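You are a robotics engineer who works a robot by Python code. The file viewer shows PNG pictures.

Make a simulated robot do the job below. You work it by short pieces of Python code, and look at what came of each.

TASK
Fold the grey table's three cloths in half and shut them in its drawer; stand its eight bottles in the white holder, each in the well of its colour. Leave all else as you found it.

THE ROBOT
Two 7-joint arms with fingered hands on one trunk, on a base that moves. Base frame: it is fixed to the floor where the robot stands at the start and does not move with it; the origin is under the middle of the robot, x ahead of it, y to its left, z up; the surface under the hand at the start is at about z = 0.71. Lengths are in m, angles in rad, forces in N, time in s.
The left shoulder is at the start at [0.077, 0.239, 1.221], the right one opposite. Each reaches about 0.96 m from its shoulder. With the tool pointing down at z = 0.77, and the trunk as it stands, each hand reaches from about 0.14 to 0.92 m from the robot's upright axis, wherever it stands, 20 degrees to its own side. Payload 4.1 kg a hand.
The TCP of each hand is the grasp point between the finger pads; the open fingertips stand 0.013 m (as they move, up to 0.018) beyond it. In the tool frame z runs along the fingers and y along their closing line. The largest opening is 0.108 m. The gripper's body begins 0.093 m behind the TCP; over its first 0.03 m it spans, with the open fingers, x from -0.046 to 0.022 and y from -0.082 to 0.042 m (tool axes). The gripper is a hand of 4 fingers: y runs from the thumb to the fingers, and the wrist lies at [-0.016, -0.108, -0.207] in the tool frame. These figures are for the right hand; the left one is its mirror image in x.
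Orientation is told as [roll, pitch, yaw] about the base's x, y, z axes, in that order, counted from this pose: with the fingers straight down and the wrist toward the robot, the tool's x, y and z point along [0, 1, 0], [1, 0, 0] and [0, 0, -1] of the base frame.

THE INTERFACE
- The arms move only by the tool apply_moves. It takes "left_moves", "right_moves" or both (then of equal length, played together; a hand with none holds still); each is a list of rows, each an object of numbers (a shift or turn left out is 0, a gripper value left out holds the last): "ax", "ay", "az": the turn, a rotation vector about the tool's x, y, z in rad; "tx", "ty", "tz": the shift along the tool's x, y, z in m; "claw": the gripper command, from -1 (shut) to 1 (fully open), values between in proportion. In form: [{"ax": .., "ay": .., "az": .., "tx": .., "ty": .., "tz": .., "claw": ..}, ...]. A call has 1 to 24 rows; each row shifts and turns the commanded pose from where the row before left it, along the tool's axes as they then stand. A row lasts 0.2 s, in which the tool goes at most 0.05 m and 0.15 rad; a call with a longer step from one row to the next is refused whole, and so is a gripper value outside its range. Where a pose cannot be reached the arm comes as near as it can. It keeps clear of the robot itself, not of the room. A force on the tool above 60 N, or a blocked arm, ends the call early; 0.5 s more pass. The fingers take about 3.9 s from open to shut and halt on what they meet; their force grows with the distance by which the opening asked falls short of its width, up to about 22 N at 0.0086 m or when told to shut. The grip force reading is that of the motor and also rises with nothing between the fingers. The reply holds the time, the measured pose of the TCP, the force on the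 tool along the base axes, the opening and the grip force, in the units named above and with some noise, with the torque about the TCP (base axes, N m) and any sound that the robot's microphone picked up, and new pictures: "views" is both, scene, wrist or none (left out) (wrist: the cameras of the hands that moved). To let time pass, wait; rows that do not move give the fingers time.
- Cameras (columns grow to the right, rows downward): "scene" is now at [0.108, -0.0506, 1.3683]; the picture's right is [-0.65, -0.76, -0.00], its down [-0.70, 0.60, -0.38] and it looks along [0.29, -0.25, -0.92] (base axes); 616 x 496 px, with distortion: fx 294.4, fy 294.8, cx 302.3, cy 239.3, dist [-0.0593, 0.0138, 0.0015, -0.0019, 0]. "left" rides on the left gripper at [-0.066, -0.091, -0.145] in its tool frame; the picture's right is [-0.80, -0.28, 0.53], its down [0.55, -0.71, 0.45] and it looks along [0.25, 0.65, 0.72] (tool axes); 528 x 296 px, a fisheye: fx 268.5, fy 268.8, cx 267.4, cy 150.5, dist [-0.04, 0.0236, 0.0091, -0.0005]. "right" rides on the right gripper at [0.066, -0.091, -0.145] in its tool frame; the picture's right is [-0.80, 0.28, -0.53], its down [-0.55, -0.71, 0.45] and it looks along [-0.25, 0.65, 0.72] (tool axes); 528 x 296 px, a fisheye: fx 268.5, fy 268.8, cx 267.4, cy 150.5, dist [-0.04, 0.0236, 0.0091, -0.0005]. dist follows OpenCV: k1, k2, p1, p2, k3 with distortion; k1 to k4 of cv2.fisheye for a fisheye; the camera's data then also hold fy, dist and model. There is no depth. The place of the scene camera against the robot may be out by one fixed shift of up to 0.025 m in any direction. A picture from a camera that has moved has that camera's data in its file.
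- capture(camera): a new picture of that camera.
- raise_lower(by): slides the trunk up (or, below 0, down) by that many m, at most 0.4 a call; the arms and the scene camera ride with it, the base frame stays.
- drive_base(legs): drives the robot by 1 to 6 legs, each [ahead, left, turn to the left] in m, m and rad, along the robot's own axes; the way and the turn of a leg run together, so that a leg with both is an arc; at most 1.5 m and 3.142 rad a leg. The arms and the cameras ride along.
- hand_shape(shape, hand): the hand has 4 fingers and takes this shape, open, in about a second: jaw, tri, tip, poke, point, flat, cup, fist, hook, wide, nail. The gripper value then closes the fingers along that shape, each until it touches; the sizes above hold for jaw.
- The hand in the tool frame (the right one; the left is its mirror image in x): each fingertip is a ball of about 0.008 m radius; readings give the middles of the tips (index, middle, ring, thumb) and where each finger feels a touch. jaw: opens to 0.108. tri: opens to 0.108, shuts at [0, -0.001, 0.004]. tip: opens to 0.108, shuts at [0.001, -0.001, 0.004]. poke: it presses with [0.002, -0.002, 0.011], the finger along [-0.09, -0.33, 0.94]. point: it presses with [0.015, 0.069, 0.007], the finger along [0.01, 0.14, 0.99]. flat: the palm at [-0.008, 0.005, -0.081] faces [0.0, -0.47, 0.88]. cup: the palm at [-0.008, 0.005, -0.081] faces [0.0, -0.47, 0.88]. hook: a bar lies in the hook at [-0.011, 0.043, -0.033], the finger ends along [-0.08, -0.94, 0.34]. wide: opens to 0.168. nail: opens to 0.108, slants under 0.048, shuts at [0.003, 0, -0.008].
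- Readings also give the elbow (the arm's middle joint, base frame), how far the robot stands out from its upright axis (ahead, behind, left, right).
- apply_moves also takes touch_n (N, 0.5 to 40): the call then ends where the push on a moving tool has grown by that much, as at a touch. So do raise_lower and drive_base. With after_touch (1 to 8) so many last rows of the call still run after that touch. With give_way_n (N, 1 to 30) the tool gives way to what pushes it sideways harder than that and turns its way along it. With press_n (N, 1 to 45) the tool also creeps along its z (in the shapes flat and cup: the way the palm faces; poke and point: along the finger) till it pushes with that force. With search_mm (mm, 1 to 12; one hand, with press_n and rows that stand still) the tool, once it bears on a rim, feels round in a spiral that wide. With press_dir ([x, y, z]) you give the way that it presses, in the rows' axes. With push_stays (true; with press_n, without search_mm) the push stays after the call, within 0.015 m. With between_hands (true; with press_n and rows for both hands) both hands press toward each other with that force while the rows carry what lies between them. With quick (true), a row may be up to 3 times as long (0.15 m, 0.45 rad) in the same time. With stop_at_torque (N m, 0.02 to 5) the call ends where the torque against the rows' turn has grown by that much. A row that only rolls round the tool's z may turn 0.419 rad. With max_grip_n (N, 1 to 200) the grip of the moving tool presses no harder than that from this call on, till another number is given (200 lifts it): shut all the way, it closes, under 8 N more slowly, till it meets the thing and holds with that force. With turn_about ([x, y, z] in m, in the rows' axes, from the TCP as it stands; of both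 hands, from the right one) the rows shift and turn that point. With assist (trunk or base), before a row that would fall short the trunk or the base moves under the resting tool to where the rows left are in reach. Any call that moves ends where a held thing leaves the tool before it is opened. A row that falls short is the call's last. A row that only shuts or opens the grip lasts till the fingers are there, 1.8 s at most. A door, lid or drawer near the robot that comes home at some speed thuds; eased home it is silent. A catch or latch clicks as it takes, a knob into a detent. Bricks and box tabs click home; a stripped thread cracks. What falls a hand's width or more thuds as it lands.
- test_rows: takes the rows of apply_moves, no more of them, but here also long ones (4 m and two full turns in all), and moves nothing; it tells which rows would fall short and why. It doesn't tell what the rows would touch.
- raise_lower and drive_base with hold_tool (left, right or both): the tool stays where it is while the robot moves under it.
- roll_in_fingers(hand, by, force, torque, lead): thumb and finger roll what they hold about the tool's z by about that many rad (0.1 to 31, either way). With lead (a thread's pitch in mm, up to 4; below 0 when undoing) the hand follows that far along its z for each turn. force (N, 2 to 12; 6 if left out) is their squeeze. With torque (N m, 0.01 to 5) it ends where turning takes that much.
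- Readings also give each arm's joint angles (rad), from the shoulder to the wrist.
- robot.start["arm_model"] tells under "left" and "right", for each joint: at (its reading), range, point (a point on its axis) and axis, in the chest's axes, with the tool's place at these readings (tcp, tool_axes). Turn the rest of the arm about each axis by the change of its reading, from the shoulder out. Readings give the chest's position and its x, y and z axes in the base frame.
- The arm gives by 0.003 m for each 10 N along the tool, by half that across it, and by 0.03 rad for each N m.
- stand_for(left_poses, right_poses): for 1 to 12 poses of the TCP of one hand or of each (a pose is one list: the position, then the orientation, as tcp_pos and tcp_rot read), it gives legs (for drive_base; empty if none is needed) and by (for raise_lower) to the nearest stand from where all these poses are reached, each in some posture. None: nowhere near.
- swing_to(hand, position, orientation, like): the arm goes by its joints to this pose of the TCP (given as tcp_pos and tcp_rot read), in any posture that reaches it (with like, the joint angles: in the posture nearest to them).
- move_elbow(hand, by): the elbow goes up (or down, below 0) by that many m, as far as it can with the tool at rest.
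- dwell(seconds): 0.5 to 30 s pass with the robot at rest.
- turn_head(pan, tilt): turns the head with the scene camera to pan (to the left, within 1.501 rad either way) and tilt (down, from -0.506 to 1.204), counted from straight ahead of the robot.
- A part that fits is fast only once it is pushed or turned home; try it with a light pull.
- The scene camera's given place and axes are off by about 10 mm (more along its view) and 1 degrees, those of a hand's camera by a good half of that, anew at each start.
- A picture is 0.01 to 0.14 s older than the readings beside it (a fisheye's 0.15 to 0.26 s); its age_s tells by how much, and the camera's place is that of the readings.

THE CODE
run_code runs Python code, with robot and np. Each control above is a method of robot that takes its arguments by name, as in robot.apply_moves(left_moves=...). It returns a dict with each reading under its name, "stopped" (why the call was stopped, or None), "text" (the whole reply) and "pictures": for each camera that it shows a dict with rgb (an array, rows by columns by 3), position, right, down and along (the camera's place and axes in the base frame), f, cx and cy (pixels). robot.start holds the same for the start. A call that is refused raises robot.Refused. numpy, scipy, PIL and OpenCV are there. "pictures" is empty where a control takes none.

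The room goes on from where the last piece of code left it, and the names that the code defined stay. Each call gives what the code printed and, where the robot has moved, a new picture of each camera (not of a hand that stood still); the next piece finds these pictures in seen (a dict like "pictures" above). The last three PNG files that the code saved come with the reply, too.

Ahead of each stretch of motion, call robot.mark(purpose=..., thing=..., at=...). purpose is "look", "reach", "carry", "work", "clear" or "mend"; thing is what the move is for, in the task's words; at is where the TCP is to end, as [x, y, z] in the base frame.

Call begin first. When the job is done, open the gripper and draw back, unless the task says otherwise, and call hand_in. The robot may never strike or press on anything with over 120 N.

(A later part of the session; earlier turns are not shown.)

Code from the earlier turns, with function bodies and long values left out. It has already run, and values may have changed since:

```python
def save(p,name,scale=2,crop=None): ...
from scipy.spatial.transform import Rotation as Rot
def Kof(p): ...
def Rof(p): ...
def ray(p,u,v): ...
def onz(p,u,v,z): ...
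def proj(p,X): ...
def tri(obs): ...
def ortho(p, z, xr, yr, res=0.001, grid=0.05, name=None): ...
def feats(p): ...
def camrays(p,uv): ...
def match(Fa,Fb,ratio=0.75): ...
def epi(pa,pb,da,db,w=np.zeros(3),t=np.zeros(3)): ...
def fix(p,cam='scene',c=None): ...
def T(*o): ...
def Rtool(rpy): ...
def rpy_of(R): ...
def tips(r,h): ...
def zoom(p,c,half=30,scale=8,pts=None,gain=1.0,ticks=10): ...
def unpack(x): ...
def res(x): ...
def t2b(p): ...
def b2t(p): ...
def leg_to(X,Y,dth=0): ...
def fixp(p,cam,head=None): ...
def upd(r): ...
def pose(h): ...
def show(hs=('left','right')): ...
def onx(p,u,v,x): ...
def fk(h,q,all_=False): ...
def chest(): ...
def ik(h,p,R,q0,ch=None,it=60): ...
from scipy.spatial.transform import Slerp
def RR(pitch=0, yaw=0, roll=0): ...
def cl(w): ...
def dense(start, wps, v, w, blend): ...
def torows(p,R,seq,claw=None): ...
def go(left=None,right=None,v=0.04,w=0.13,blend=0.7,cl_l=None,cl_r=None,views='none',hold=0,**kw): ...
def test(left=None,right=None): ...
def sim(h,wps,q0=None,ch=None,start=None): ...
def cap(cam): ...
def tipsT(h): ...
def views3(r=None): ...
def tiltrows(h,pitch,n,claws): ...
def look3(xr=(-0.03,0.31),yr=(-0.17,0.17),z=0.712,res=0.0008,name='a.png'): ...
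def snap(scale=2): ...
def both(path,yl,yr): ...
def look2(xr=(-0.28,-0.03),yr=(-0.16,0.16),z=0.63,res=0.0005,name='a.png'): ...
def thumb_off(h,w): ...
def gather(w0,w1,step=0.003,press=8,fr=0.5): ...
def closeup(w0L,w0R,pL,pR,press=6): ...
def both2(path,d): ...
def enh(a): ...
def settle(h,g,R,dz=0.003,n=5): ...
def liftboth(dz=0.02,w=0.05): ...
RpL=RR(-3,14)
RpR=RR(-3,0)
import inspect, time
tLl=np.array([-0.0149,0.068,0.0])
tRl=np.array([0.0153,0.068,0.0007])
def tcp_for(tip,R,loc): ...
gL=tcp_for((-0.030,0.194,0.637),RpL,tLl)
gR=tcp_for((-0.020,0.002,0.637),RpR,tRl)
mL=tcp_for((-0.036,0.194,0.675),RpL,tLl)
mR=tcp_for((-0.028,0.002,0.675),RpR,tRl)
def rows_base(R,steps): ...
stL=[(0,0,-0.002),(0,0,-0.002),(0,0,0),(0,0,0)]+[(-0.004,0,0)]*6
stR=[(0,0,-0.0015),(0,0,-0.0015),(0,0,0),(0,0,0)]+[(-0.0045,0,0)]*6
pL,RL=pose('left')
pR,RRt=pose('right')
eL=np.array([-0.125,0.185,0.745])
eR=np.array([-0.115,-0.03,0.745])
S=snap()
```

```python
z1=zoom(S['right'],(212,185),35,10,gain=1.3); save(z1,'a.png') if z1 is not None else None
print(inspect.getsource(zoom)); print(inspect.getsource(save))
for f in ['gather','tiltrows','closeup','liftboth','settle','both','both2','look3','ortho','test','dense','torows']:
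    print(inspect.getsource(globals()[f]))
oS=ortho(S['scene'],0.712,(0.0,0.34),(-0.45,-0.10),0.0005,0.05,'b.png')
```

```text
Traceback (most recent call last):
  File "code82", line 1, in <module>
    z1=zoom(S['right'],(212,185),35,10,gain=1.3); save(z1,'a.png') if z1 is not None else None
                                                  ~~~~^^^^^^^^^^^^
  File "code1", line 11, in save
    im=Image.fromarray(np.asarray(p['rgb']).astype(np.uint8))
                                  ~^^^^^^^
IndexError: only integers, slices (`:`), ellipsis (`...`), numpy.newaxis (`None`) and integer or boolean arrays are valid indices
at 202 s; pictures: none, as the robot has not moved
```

```python
from PIL import Image
Image.fromarray(z1).save('a.png')
oS=ortho(S['scene'],0.712,(0.0,0.34),(-0.45,-0.10),0.0005,0.05,'b.png')
```

```text
at 202 s; pictures: a.png, b.png
```

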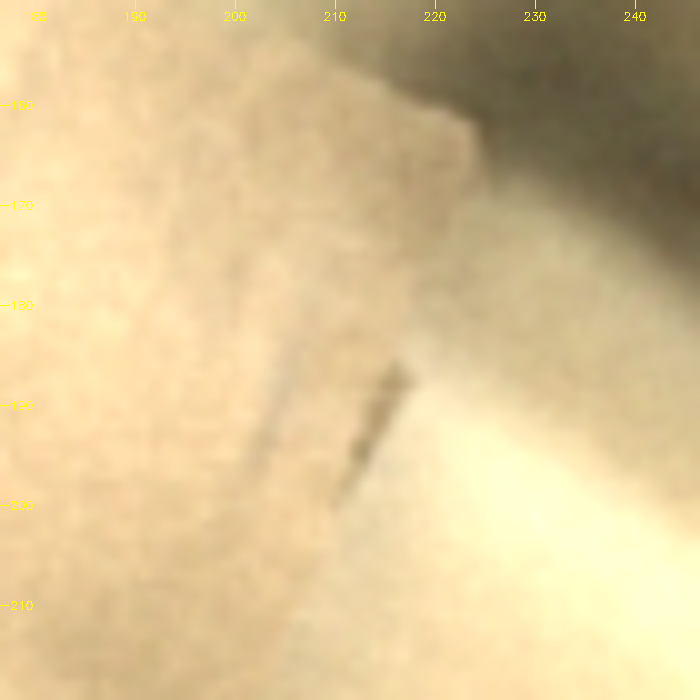

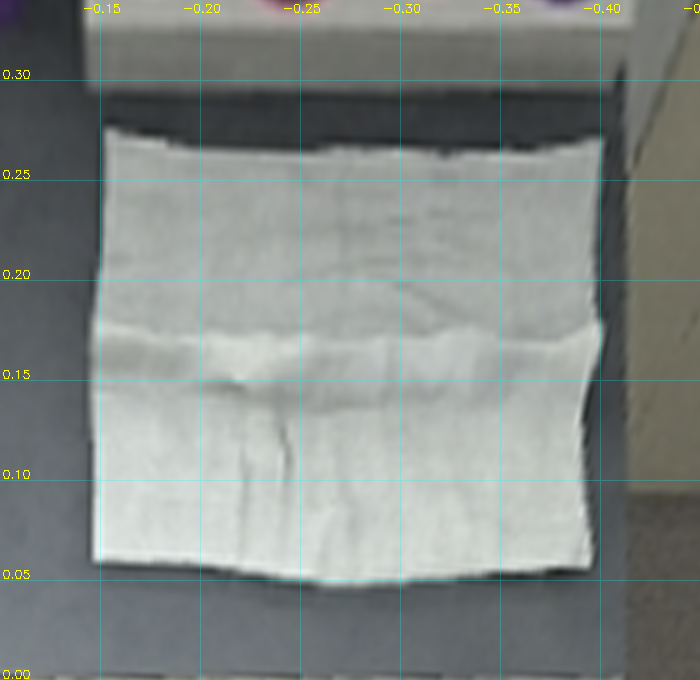

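```python
print(onz(S['right'],224,162,0.627),onz(S['right'],217,186,0.625))
YL,YR=-0.177,-0.353
wl=[(np.array([-0.06,0.10,0.79]),RR(0.5,4)),(np.array([0.10,-0.13,0.80]),RR(0.5)),(np.array([0.1635,YL,0.765]),RR(0.5))]
wr=[(np.array([-0.05,-0.11,0.79]),RR(0.5)),(np.array([0.10,-0.315,0.80]),RR(0.5)),(np.array([0.1635,YR,0.765]),RR(0.5))]
r=test(wl+[(np.array([0.1635,YL,0.722]),RR(0.5))],wr+[(np.array([0.1635,YR,0.722]),RR(0.5))])
for h,w_ in(('left',wl),('right',wr)):
    print(sim(h,w_))
```

```text
[-0.0211 -0.0093  0.627 ] [-0.0534 -0.0152  0.625 ]
every row is in reach
left fingertips at the last pose, as now bent (base frame): [[0.377, -0.446, 0.722], [0.313, -0.399, 0.783], [0.315, -0.383, 0.79], [0.347, -0.432, 0.752]]
right fingertips at the last pose, as now bent (base frame): [[0.332, -0.587, 0.722], [0.251, -0.589, 0.782], [0.244, -0.604, 0.788], [0.298, -0.581, 0.75]]
left worst err 0.0000 q [ 0.78  0.2  -0.98  1.29  0.17 -1.24  1.13] elbow [-0.18  0.08  0.96]
[ 0.7815  0.2013 -0.98    1.2906  0.1696 -1.2386  1.1294]
right worst err 0.0000 q [ 0.69  0.62 -0.98  1.54  0.35 -1.09  1.08] elbow [-0.21 -0.58  0.99]
[ 0.6898  0.618  -0.9835  1.5375  0.3483 -1.0906  1.0809]
at 202 s; pictures: scene
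```

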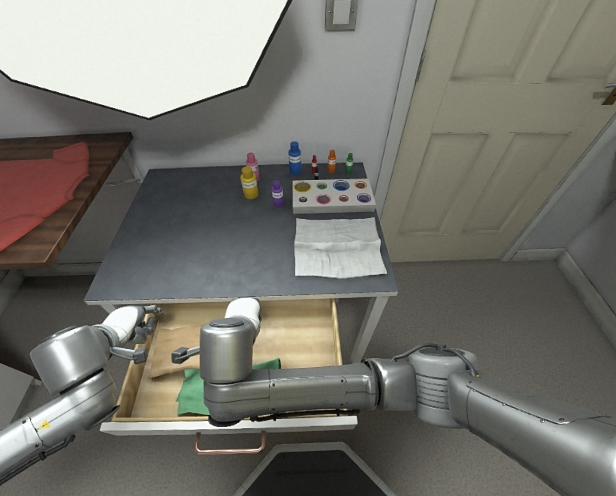

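```python
robot.mark(purpose='reach',thing='white cloth',at=list(t2b(np.array([0.1635,YR,0.723]))))
upd(robot.hand_shape(shape='jaw',hand='left')); upd(robot.hand_shape(shape='jaw',hand='right'))
r=go(left=wl,right=wr,v=[0.04,0.04,0.03],cl_l=cl(0.052),cl_r=cl(0.052))
show(); print(tipsT('left'),tipsT('right'))
S=snap(); WW0=S
Image.fromarray(np.hstack([ortho(S[k],0.712,(0.02,0.32),(-0.43,-0.11),0.0006) for k in('left','right')])).save('a.png')
```

```text
t 208.0 stopped: None | base [-0.5474 -0.1733] 0.0034 chest z 1.2206
  left [ 0.1644 -0.1767  0.7647] rpy [ 0.005 -0.01   0.004] F [ 1.8 -0.1  2.7] w 0.0516 g 0.1 elb [-0.186  0.081  0.96 ] q [0.77, 0.208, -0.967, 1.314, 0.157, -1.253, 1.126]
  right [ 0.1621 -0.3542  0.7636] rpy [ 0.009 -0.01  -0.006] F [-0.7 -0.5  0.6] w 0.0513 g 0.0 elb [-0.216 -0.585  0.989] q [0.682, 0.62, -0.981, 1.56, 0.335, -1.105, 1.096]
[[ 0.1988 -0.1853  0.7607]
 [ 0.1984 -0.1665  0.7609]
 [ 0.1984 -0.1479  0.7652]
 [ 0.1307 -0.1737  0.7617]] [[ 0.1951 -0.3463  0.7594]
 [ 0.1958 -0.3638  0.7597]
 [ 0.1957 -0.3812  0.7643]
 [ 0.1288 -0.3569  0.7604]]
at 208 s; pictures: scene, right, left, b.png, c.png, a.png
```

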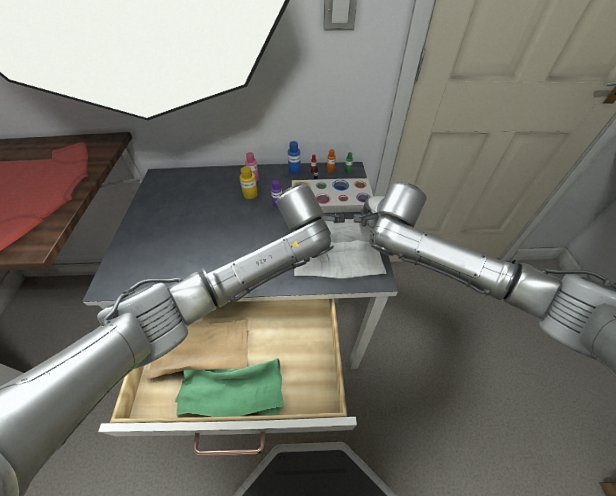

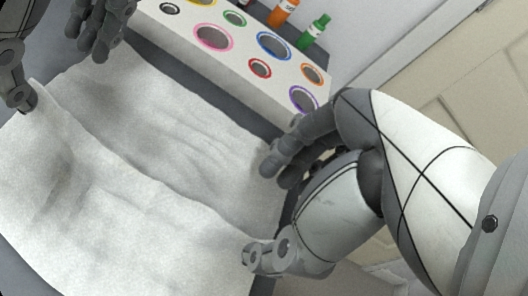

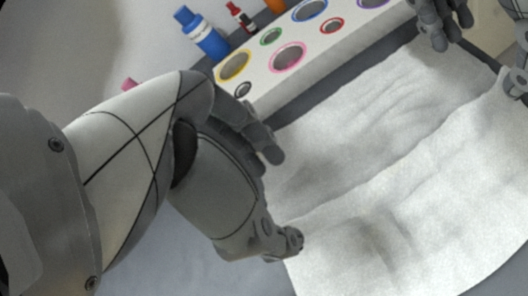

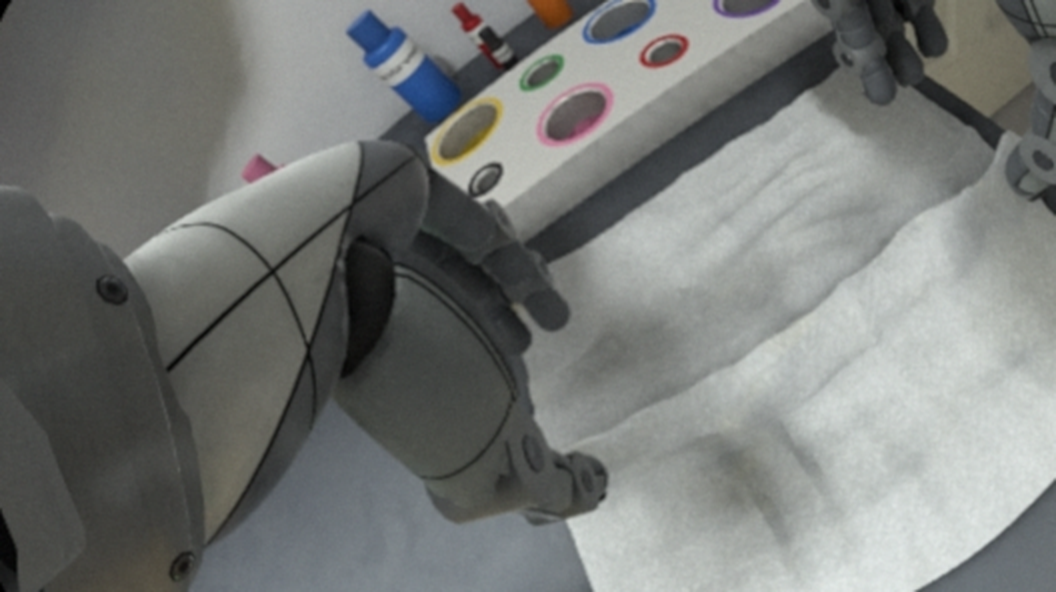

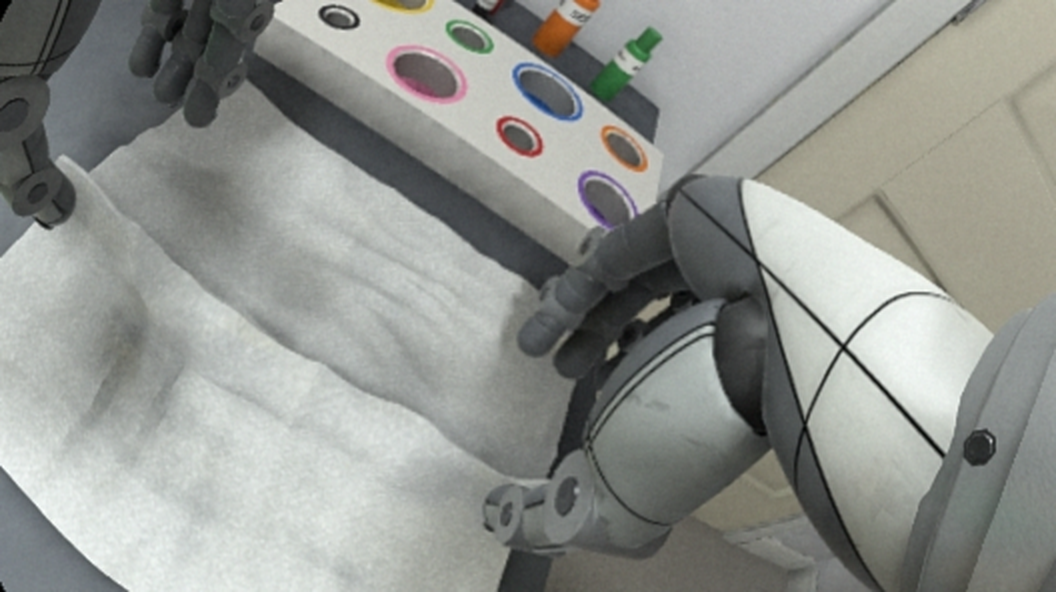

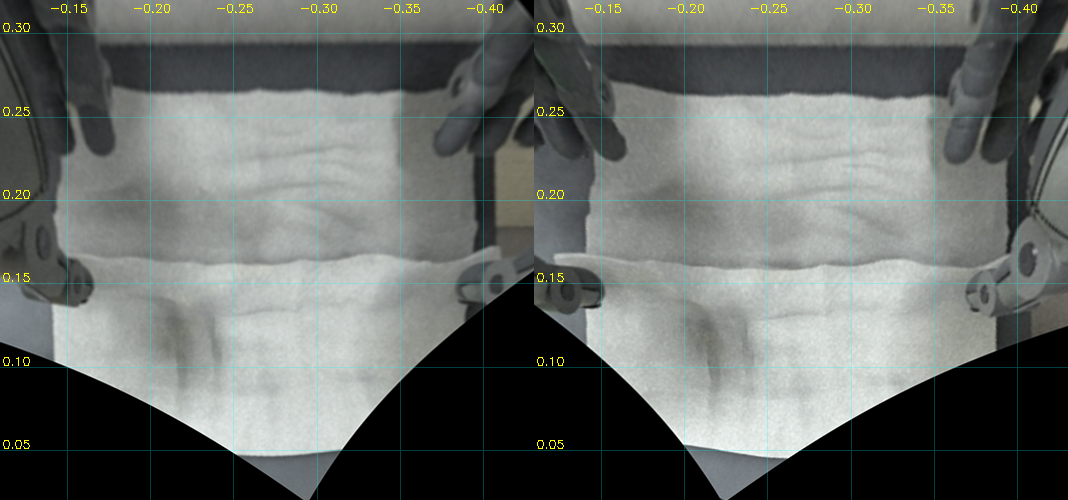

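```python
gLw=np.array([0.1628,YL,0.7255]); gRw=np.array([0.1635,YR,0.7255]); Rw=RR(0.0)
r=go(left=[(gLw,Rw)],right=[(gRw,Rw)],v=0.016,blend=0.5)
show()
robot.mark(purpose='work',thing='white cloth',at=list(t2b(np.array([0.144,YR,0.722]))))
r=upd(robot.apply_moves(left_moves=settle('left',gLw,Rw,0.003,3),right_moves=settle('right',gRw,Rw,0.003,3),press_n=6,push_stays=True)); show()
print(tipsT('left'),tipsT('right'))
print(r['text'])
```

```text
t 209.3 stopped: None | base [-0.5474 -0.1733] 0.0034 chest z 1.2206
  left [ 0.1624 -0.1774  0.7255] rpy [-0.003  0.    -0.005] F [0.8 0.9 1.2] w 0.0516 g 0.0 elb [-0.195  0.073  0.951] q [0.744, 0.182, -0.986, 1.216, 0.136, -1.154, 1.131]
  right [ 0.1637 -0.3529  0.7257] rpy [ 0.    -0.005  0.002] F [ 0.1 -0.5  1.4] w 0.0513 g 0.1 elb [-0.219 -0.571  0.975] q [0.661, 0.574, -1.0, 1.456, 0.298, -1.026, 1.086]
t 210.3 stopped: None | base [-0.5474 -0.1733] 0.0034 chest z 1.2207
  left [ 0.1631 -0.1771  0.7236] rpy [-0.004 -0.005 -0.003] F [-0.2  0.8  5.3] w 0.0514 g 0.0 elb [-0.196  0.072  0.951] q [0.742, 0.178, -0.986, 1.204, 0.131, -1.141, 1.133]
  right [ 0.1635 -0.3537  0.7228] rpy [0.    0.    0.002] F [ 1.4 -1.7  5.4] w 0.0515 g 0.1 elb [-0.22  -0.569  0.975] q [0.663, 0.569, -1.002, 1.442, 0.304, -1.021, 1.08]
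[[ 0.1962 -0.1857  0.7195]
 [ 0.196  -0.1674  0.7199]
 [ 0.1973 -0.1486  0.7237]
 [ 0.1294 -0.1739  0.7207]] [[ 0.1964 -0.3438  0.7187]
 [ 0.1972 -0.363   0.7186]
 [ 0.1974 -0.3804  0.7234]
 [ 0.1302 -0.3567  0.72  ]]
t: 210.3
left_tcp_pos: [0.3166, -0.4121, 0.7236]
left_tcp_rot: [-0.004, -0.005, -0.302]
left_ft_force: [0.0, 0.8, 5.3]
left_mean force: [-0.05, 0.8, 5.24]
left_still pressing with: 6
left_moment: [0.27, 0.23, 0.0]
left_gripper_width: 0.0514
left_finger_force: 0.0
left_shape: jaw
left_fingertips: [[-0.0085, 0.0331, 0.0043], [0.0098, 0.0329, 0.0038], [0.0286, 0.0341, 0.0], [0.0031, -0.0337, 0.0027]]
left_joint angles: [0.742, 0.178, -0.986, 1.204, 0.131, -1.141, 1.133]
left_elbow: [0.047, -0.068, 0.951]
right_tcp_pos: [0.2649, -0.581, 0.7228]
right_tcp_rot: [0.0, 0.0, -0.297]
right_ft_force: [0.8, -2.0, 5.4]
right_mean force: [0.9, -1.5, 4.22]
right_still pressing with: 6
right_moment: [0.51, 0.04, 0.1]
right_gripper_width: 0.0515
right_finger_force: 0.1
right_shape: jaw
right_fingertips: [[0.0098, 0.0329, 0.0041], [-0.0094, 0.0337, 0.0042], [-0.0268, 0.0338, -0.0006], [-0.0029, -0.0333, 0.0028]]
right_joint angles: [0.663, 0.569, -1.002, 1.442, 0.304, -1.021, 1.08]
right_elbow: [-0.165, -0.674, 0.975]
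left joints allow a turn about the tool's z of: [1.571, -0.524]
right joints allow a turn about the tool's z of: [0.349, -0.873]
trunk travel left (down, up): [-0.728, 0.212]
robot x, y, heading: [-0.3612, -0.1989, -0.296]
stands out: [0.78, 0.29, 0.33, 0.48]
chest position: [-0.3582, -0.202, 1.2207]
chest axes: [[0.9556, -0.2945, -0.0033], [0.2945, 0.9556, 0.0008], [0.0029, -0.0018, 1.0]]
head pan, tilt: [-0.002, 0.852]
at 210 s; pictures: scene, right, left
```

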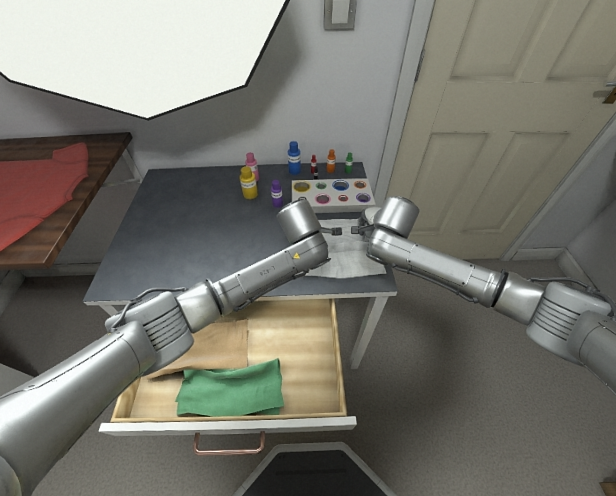

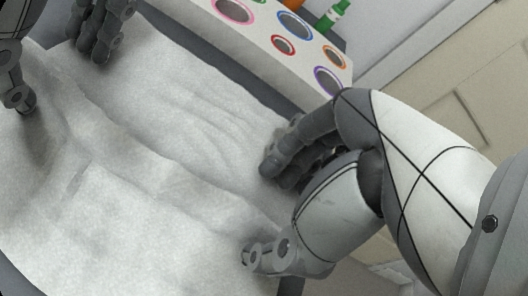

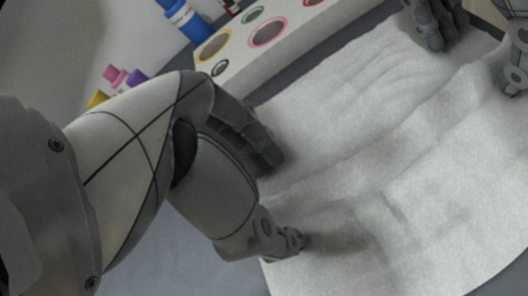

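```python
def spread_rows(h,w0,w1,step,fr,pitch,ntilt=2):
    p,R=pose(h); Rt=RR(pitch); sl=Slerp([0,1],Rot.from_matrix([R,Rt]))
    n=int(round(abs(w1-w0)/abs(step))); ws=np.linspace(w0,w1,n+1)[1:]
    seq=[(p+np.array([fr*(w0-w),0,0]),sl(min(1,(i+1)/ntilt)).as_matrix()) for i,w in enumerate(ws)]
    return torows(p,R,seq,[cl(w) for w in ws])
r=upd(robot.apply_moves(left_moves=spread_rows('left',0.052,0.091,0.0035,0.5,0.7),right_moves=spread_rows('right',0.052,0.091,0.0035,0.5,0.7),press_n=6,push_stays=True)); show()
print(tipsT('left'),tipsT('right'))
S=snap(); WW1=S
Image.fromarray(np.hstack([ortho(S[k],0.712,(0.0,0.30),(-0.43,-0.11),0.0006) for k in('left','right')])).save('a.png')
```

```text
t 213.0 stopped: None | base [-0.5475 -0.1733] 0.0034 chest z 1.2206
  left [ 0.1425 -0.1774  0.7227] rpy [ 0.007 -0.012  0.004] F [-0.5  0.8  3.8] w 0.0934 g 7.6 elb [-0.208  0.079  0.94 ] q [0.7, 0.187, -0.995, 1.276, 0.084, -1.19, 1.155]
  right [ 0.1426 -0.3527  0.7216] rpy [-0.002 -0.014 -0.001] F [-0.5  0.   7.3] w 0.0928 g 8.8 elb [-0.235 -0.578  0.966] q [0.616, 0.585, -0.997, 1.515, 0.248, -1.047, 1.112]
[[ 0.1964 -0.1861  0.7195]
 [ 0.1975 -0.1668  0.7198]
 [ 0.1942 -0.1488  0.7237]
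 [ 0.0881 -0.1707  0.7183]] [[ 0.1936 -0.3439  0.7182]
 [ 0.1967 -0.362   0.7182]
 [ 0.1931 -0.3807  0.7221]
 [ 0.087  -0.3595  0.7178]]
at 213 s; pictures: scene, right, left, b.png, c.png, a.png
```

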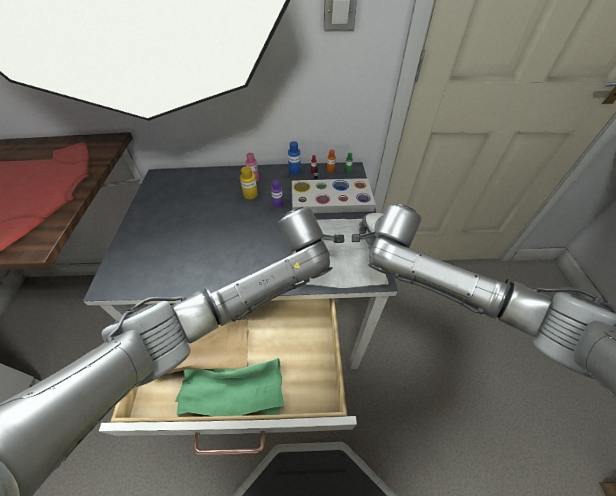

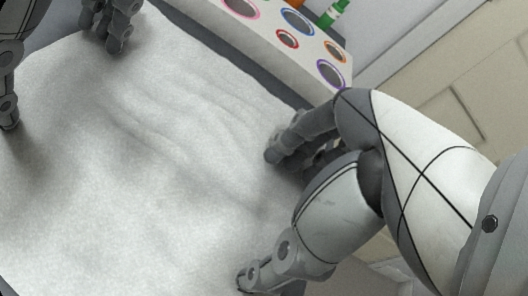

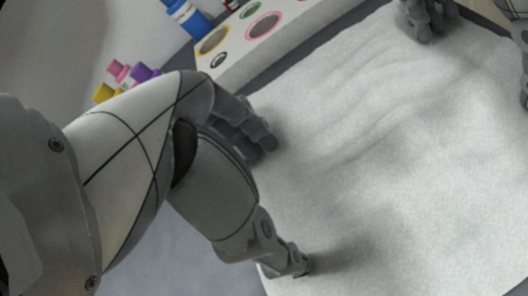

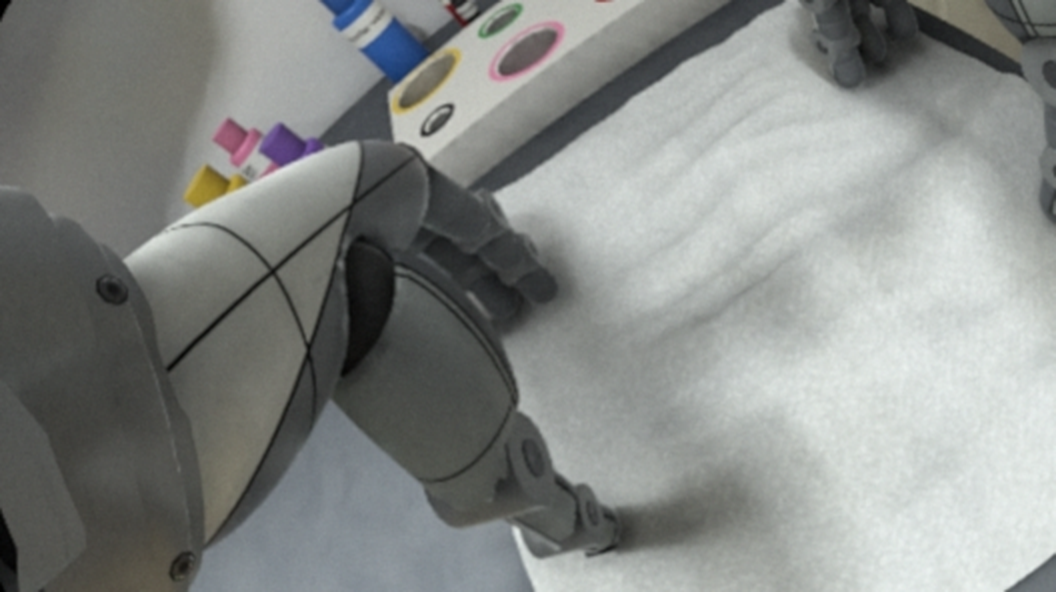

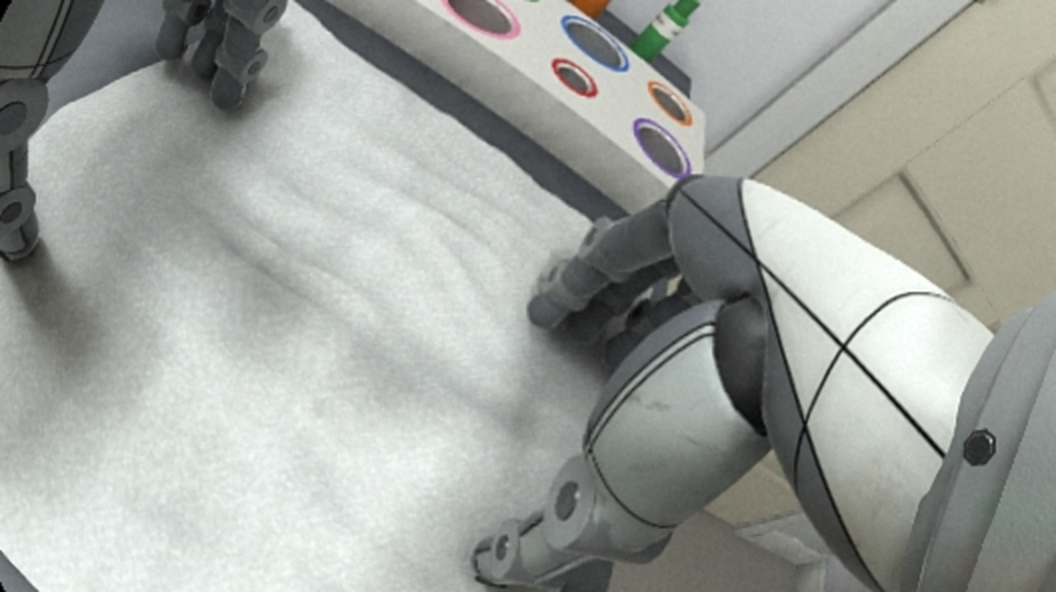

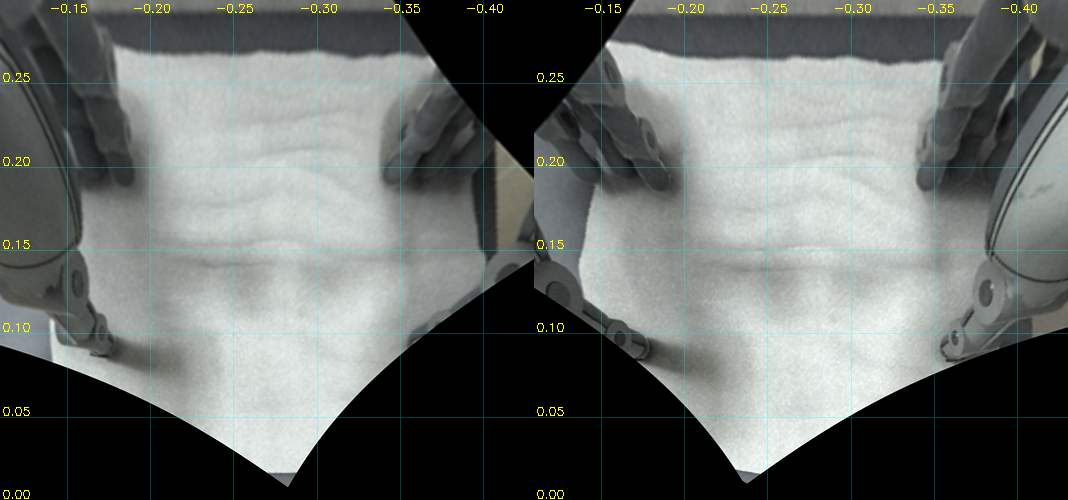

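```python
def prof_rows(h,prof):
    # prof: list of (claw width, dX from now, pitch)
    p,R=pose(h)
    seq=[(p+np.array([dx,0,0]),RR(pt)) for w,dx,pt in prof]
    return torows(p,R,seq,[cl(w) for w,dx,pt in prof])
prof=[(0.0945,-0.0018,0.7),(0.098,-0.0035,0.5),(0.098,-0.0035,-0.2),(0.098,-0.0035,-0.7)]
w=0.098; dx=-0.0035
while w>0.068:
    w-=0.0035; dx-=0.00175; prof.append((w,dx,-0.7))
print(np.array(prof))
r=upd(robot.apply_moves(left_moves=prof_rows('left',prof),right_moves=prof_rows('right',prof),press_n=6.5,push_stays=True)); show()
print(tipsT('left'),tipsT('right'))
S=snap(); WW2=S
Image.fromarray(np.hstack([ortho(S[k],0.712,(0.0,0.30),(-0.43,-0.11),0.0006) for k in('left','right')])).save('a.png')
```

```text
[[ 0.0945 -0.0018  0.7   ]
 [ 0.098  -0.0035  0.5   ]
 [ 0.098  -0.0035 -0.2   ]
 [ 0.098  -0.0035 -0.7   ]
 [ 0.0945 -0.0053 -0.7   ]
 [ 0.091  -0.007  -0.7   ]
 [ 0.0875 -0.0088 -0.7   ]
 [ 0.084  -0.0105 -0.7   ]
 [ 0.0805 -0.0123 -0.7   ]
 [ 0.077  -0.014  -0.7   ]
 [ 0.0735 -0.0158 -0.7   ]
 [ 0.07   -0.0175 -0.7   ]
 [ 0.0665 -0.0193 -0.7   ]]
t 216.5 stopped: None | base [-0.5474 -0.1733] 0.0034 chest z 1.2206
  left [ 0.1255 -0.1763  0.724 ] rpy [-0.002  0.007  0.   ] F [4.  0.8 4.5] w 0.0683 g 0.2 elb [-0.217  0.088  0.933] q [0.668, 0.202, -0.986, 1.351, 0.086, -1.234, 1.147]
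  right [ 0.1259 -0.3531  0.7223] rpy [-0.     0.005  0.002] F [5.4 0.  5.5] w 0.0726 g 2.8 elb [-0.243 -0.586  0.964] q [0.59, 0.604, -0.991, 1.576, 0.253, -1.086, 1.114]
[[ 0.1673 -0.1845  0.7204]
 [ 0.1673 -0.166   0.7192]
 [ 0.1662 -0.1484  0.7235]
 [ 0.0847 -0.1726  0.7215]] [[ 0.1686 -0.3442  0.7181]
 [ 0.18   -0.3621  0.7178]
 [ 0.1681 -0.3801  0.7209]
 [ 0.0852 -0.3578  0.7194]]
at 217 s; pictures: scene, right, left, b.png, c.png, a.png
```

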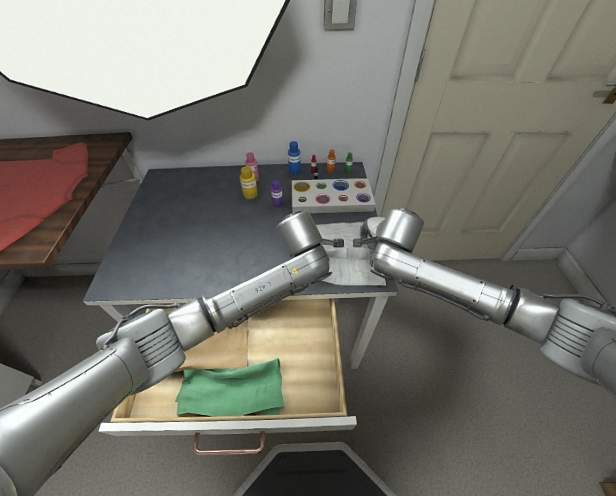

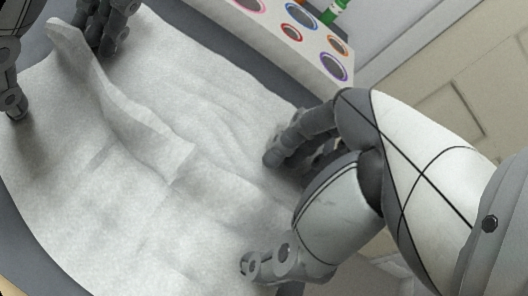

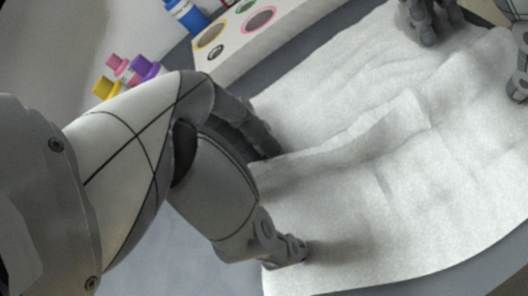

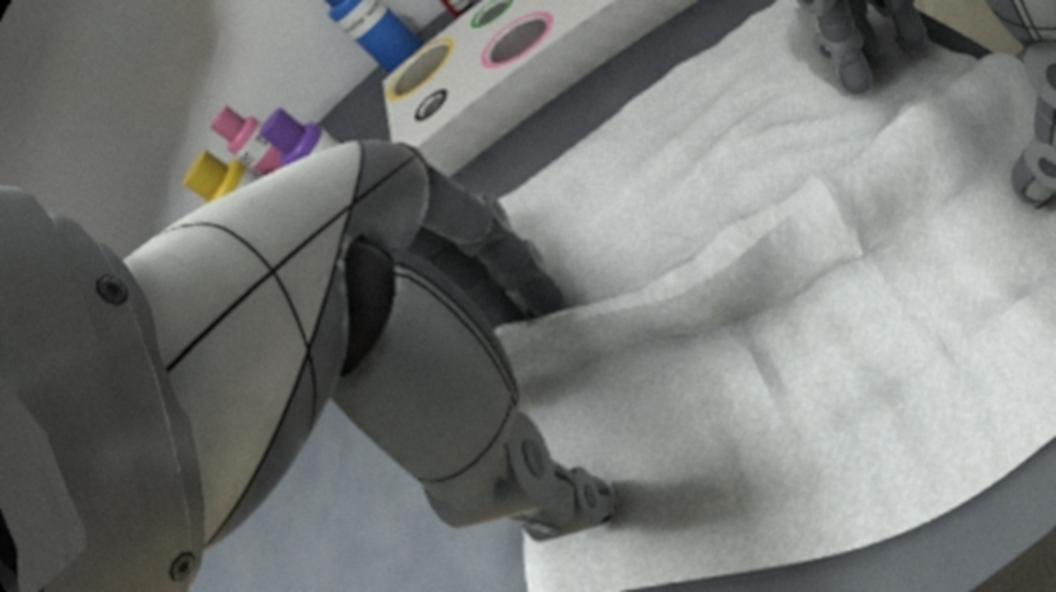

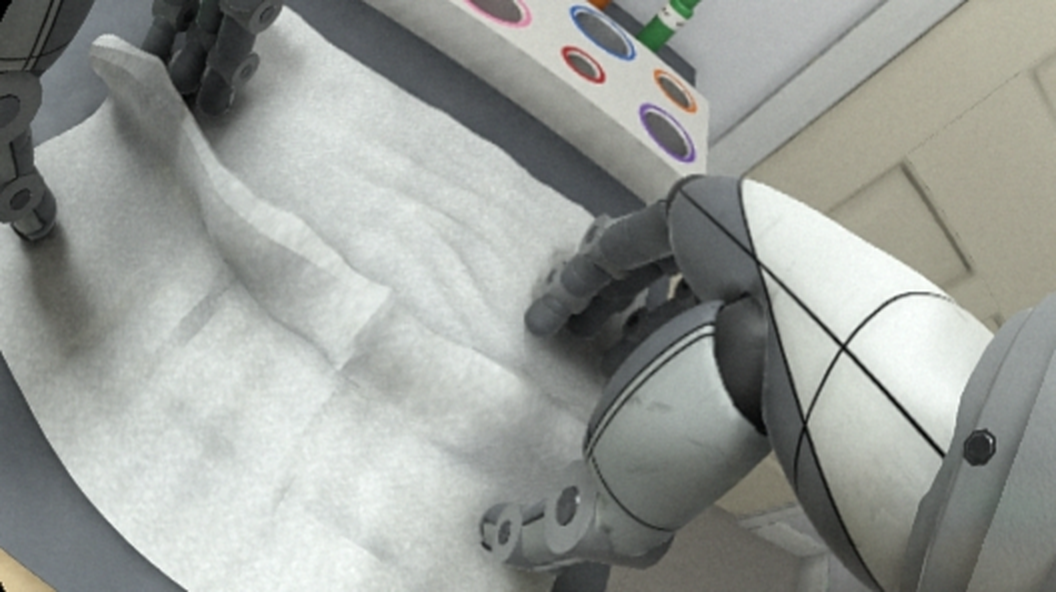

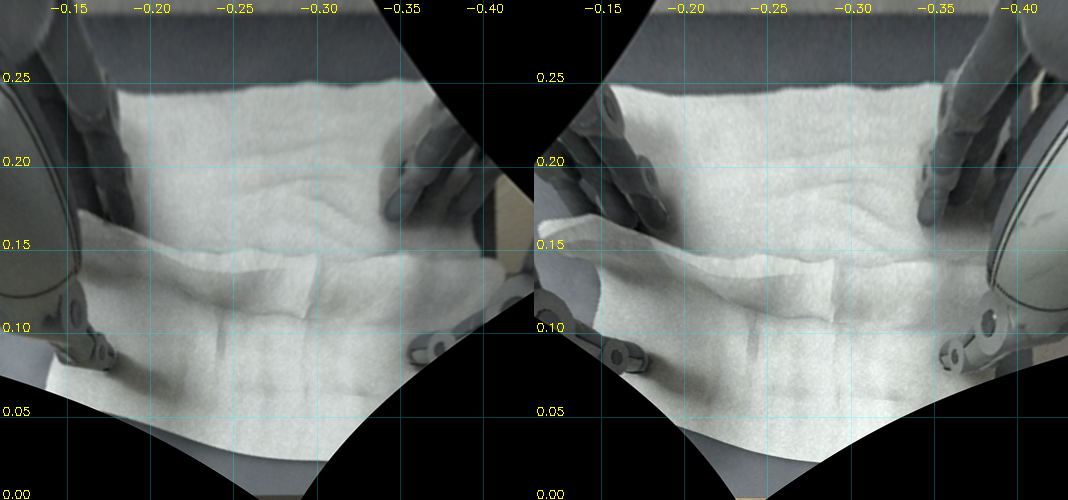

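```python
Image.fromarray(np.hstack([ortho(V['scene'],0.712,(-0.01,0.30),(-0.43,-0.11),0.0007) for V in(WW0,WW1,WW2)])).save('a.png')
Image.fromarray(np.vstack([enh(zoom(WW1['left'],(380,170),(148,125),3)),enh(zoom(WW2['left'],(380,170),(148,125),3))])).save('b.png')
Image.fromarray(np.vstack([enh(zoom(WW1['right'],(150,148),(150,148),3)),enh(zoom(WW2['right'],(150,148),(150,148),3))])).save('c.png')
for k in('left','right'): print(k,np.round(WW2[k]['position'],3))
```

```text
left [ 0.031 -0.235  0.874]
right [ 0.036 -0.287  0.872]
at 217 s; pictures: a.png, b.png, c.png
```

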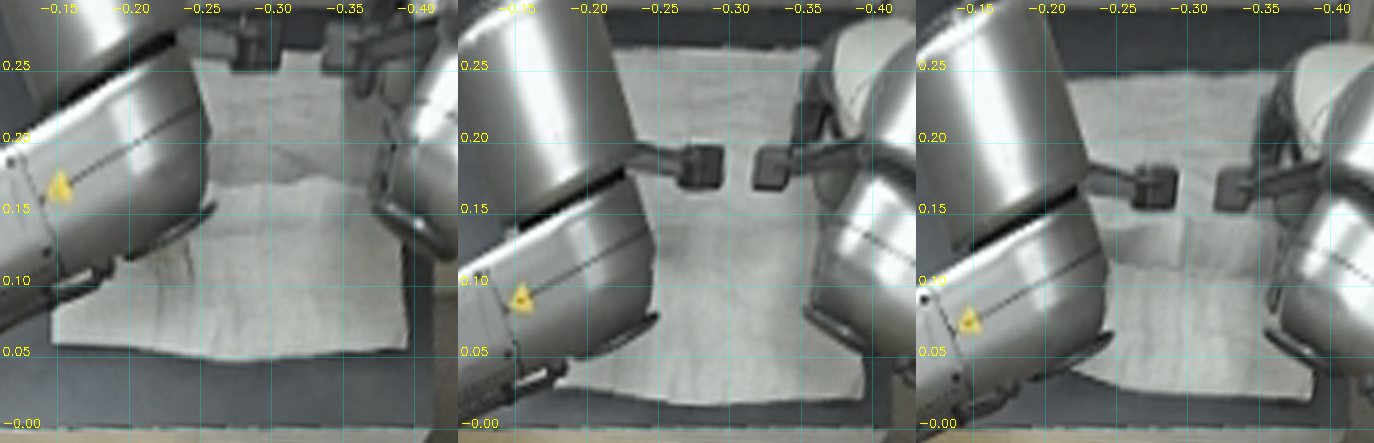

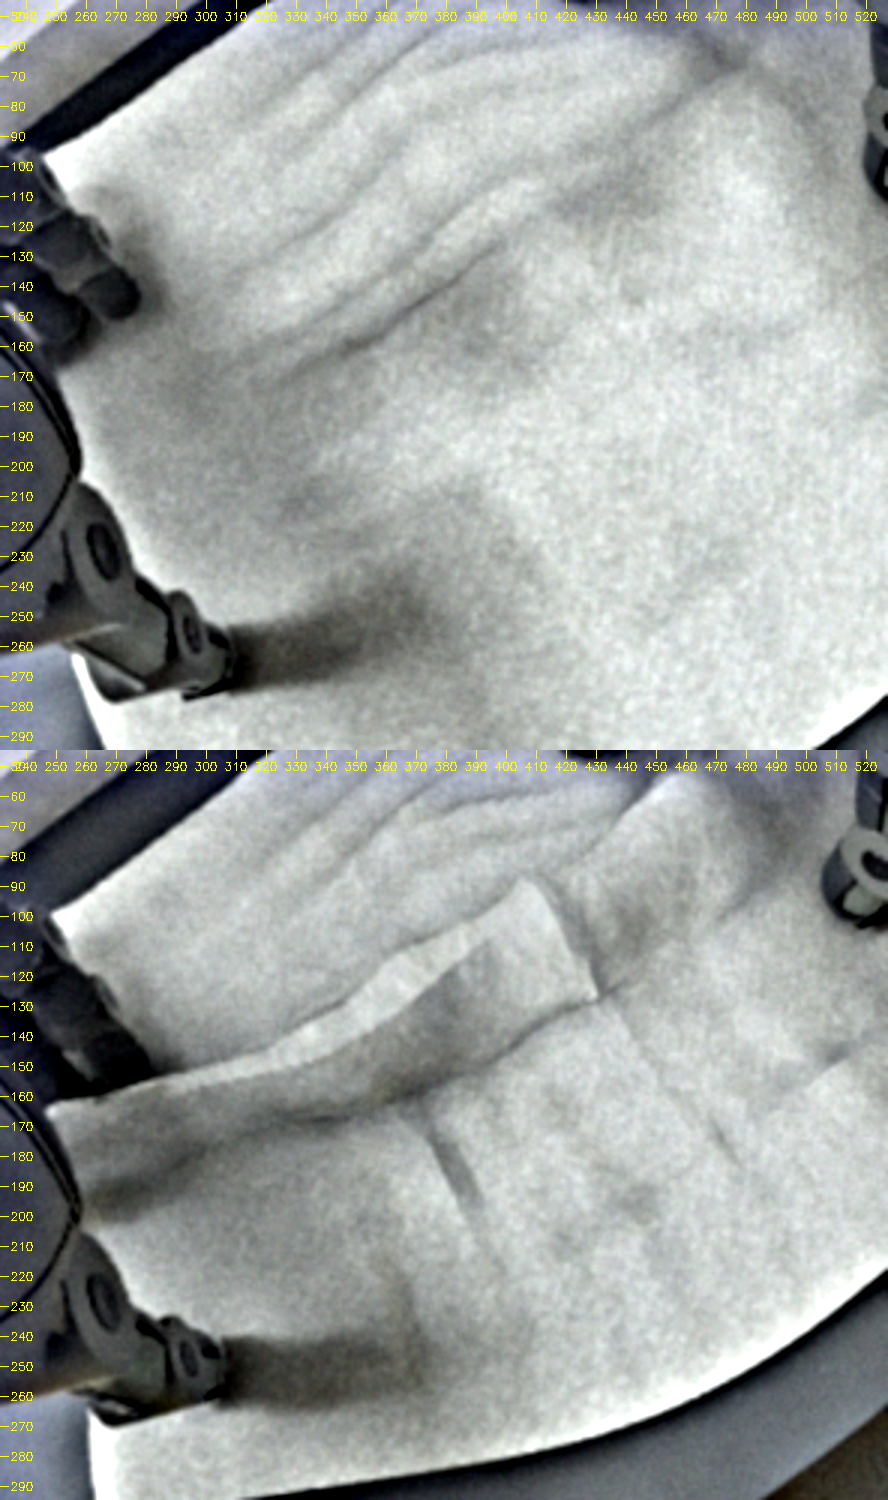

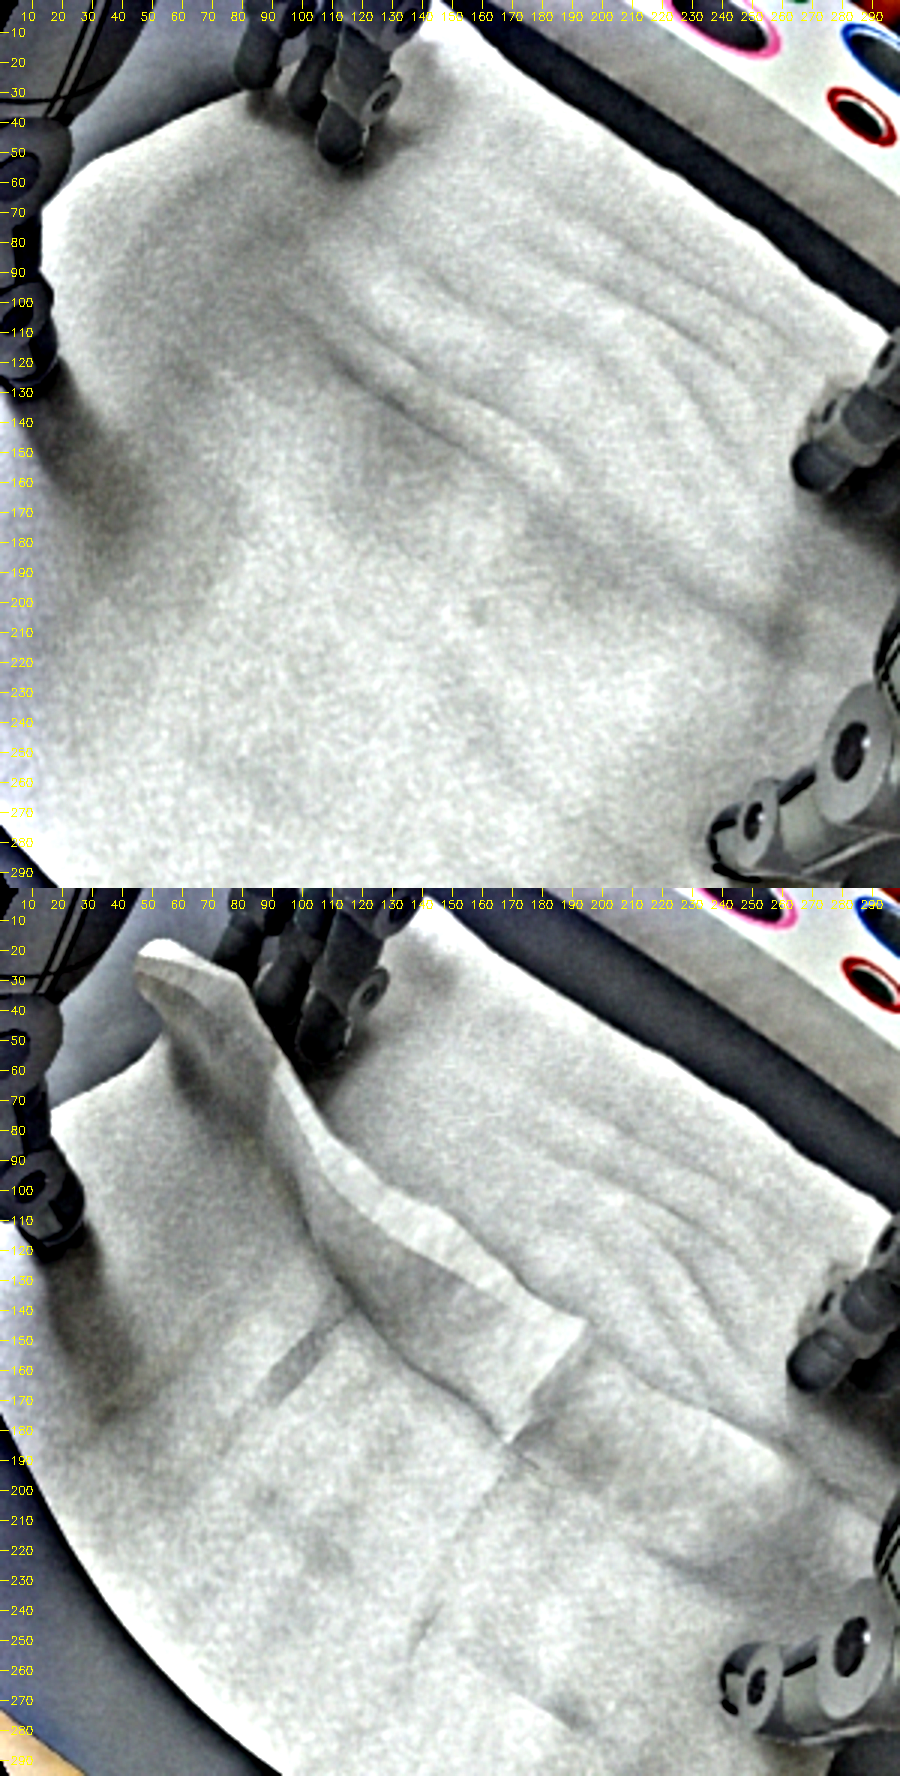

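```python
cands=[k for k,v in globals().items() if isinstance(v,dict) and ('rgb' in v or 'scene' in v)]
print(cands)
def getscene(v): return v if 'rgb' in v else v['scene']
ims=[]
for k in ['A1','A2','A3','B0','W0']:
    try:
        p=getscene(globals()[k]); print(k,np.round(p['position'],3))
        ims.append(ortho(p,0.712,(-0.01,0.31),(-0.44,0.44),0.0012))
    except Exception as e: print(k,e)
Image.fromarray(np.vstack(ims)).save('a.png')
```

```text
['seen', 'S0', 'H1', 'H2', 'H3', 'H4', 'H5', 'CAL', 'C', 'A1', 'R1', 'L1', 'H2t', 'L2', 'A2', 'A3', 'V', 'G0', 'G1', 'G2', 'G3', 'G4', 'G5', 'G6', 'G7', 'G8', 'G9', 'G10', 'G11', 'G12', 'G13', 'G14', 'G15', 'G16', 'G17', 'G18', 'G19', 'G20', 'G21', 'G22', 'B0', 'BL_', 'B1', 'B2', 'B3', 'B4', 'B5', 'B6', 'B7', 'B8', 'B9', 'B10', 'W0', 'W1', 'W2', 'T1', 'S', 'WW0', 'WW1', 'WW2']
A1 [-0.39   0.007  1.377]
A2 [-0.391  0.008  1.377]
A3 [-0.391  0.008  1.376]
B0 [-0.383  0.186  1.378]
W0 [-0.378 -0.167  1.378]
at 217 s; pictures: a.png
```

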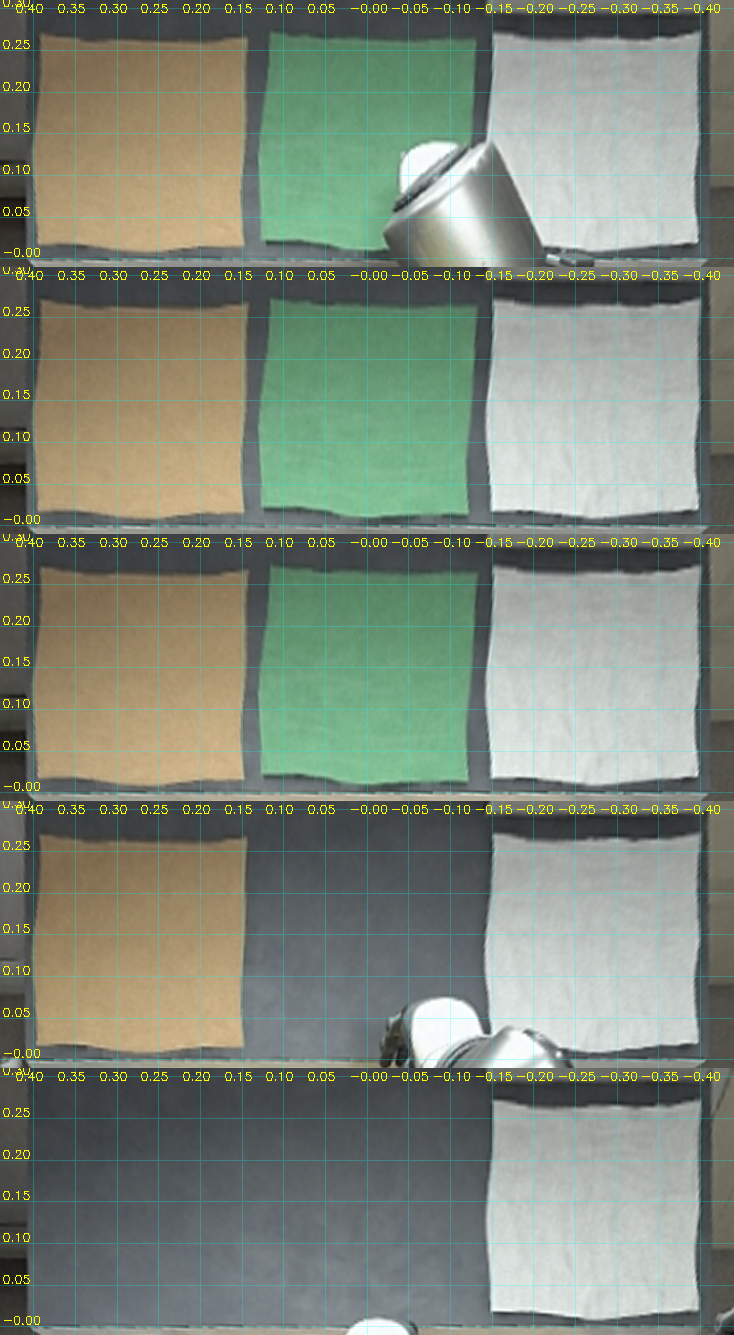

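```python
def prof_rows3(h,prof):
    p,R=pose(h)
    seq=[(p+np.array([dx,0,dz]),RR(pt)) for w,dx,dz,pt in prof]
    return torows(p,R,seq,[cl(w) for w,dx,dz,pt in prof])
pl=[(0.0665,0,0.001,-2.2)]; pr=[(0.0665,0.0,0,0.2)]
n=8
for i in range(1,n+1):
    w=0.0665-(0.0665-0.032)*i/n
    pl.append((w,(0.0665-w)*0.5,0.001,-2.2))
    pr.append((w,(0.0665-w)*0.15,0,0.2))
r=upd(robot.apply_moves(left_moves=prof_rows3('left',pl),right_moves=prof_rows3('right',pr),press_n=6,push_stays=True)); show()
print(tipsT('left'),tipsT('right'))
S=snap(); WW3=S
Image.fromarray(np.hstack([ortho(S[k],0.712,(0.0,0.30),(-0.43,-0.11),0.0006) for k in('left','right')])).save('a.png')
```

```text
t 219.0 stopped: None | base [-0.5474 -0.1733] 0.0034 chest z 1.2207
  left [ 0.1431 -0.1767  0.7247] rpy [-0.003  0.042  0.001] F [2.7 0.4 6.1] w 0.0352 g 2.9 elb [-0.203  0.076  0.944] q [0.714, 0.182, -0.965, 1.271, 0.152, -1.215, 1.108]
  right [ 0.1306 -0.3528  0.7224] rpy [-0.002  0.002 -0.005] F [ 2.5 -1.6  7.5] w 0.025 g 2.0 elb [-0.241 -0.583  0.964] q [0.597, 0.595, -0.99, 1.56, 0.25, -1.084, 1.114]
[[ 0.1694 -0.1859  0.7192]
 [ 0.168  -0.1667  0.7202]
 [ 0.1655 -0.1488  0.7234]
 [ 0.1205 -0.176   0.7222]] [[ 0.1457 -0.345   0.7182]
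 [ 0.1594 -0.3631  0.7185]
 [ 0.1495 -0.3801  0.7218]
 [ 0.118  -0.3529  0.7209]]
at 219 s; pictures: scene, right, left, b.png, c.png, a.png
```

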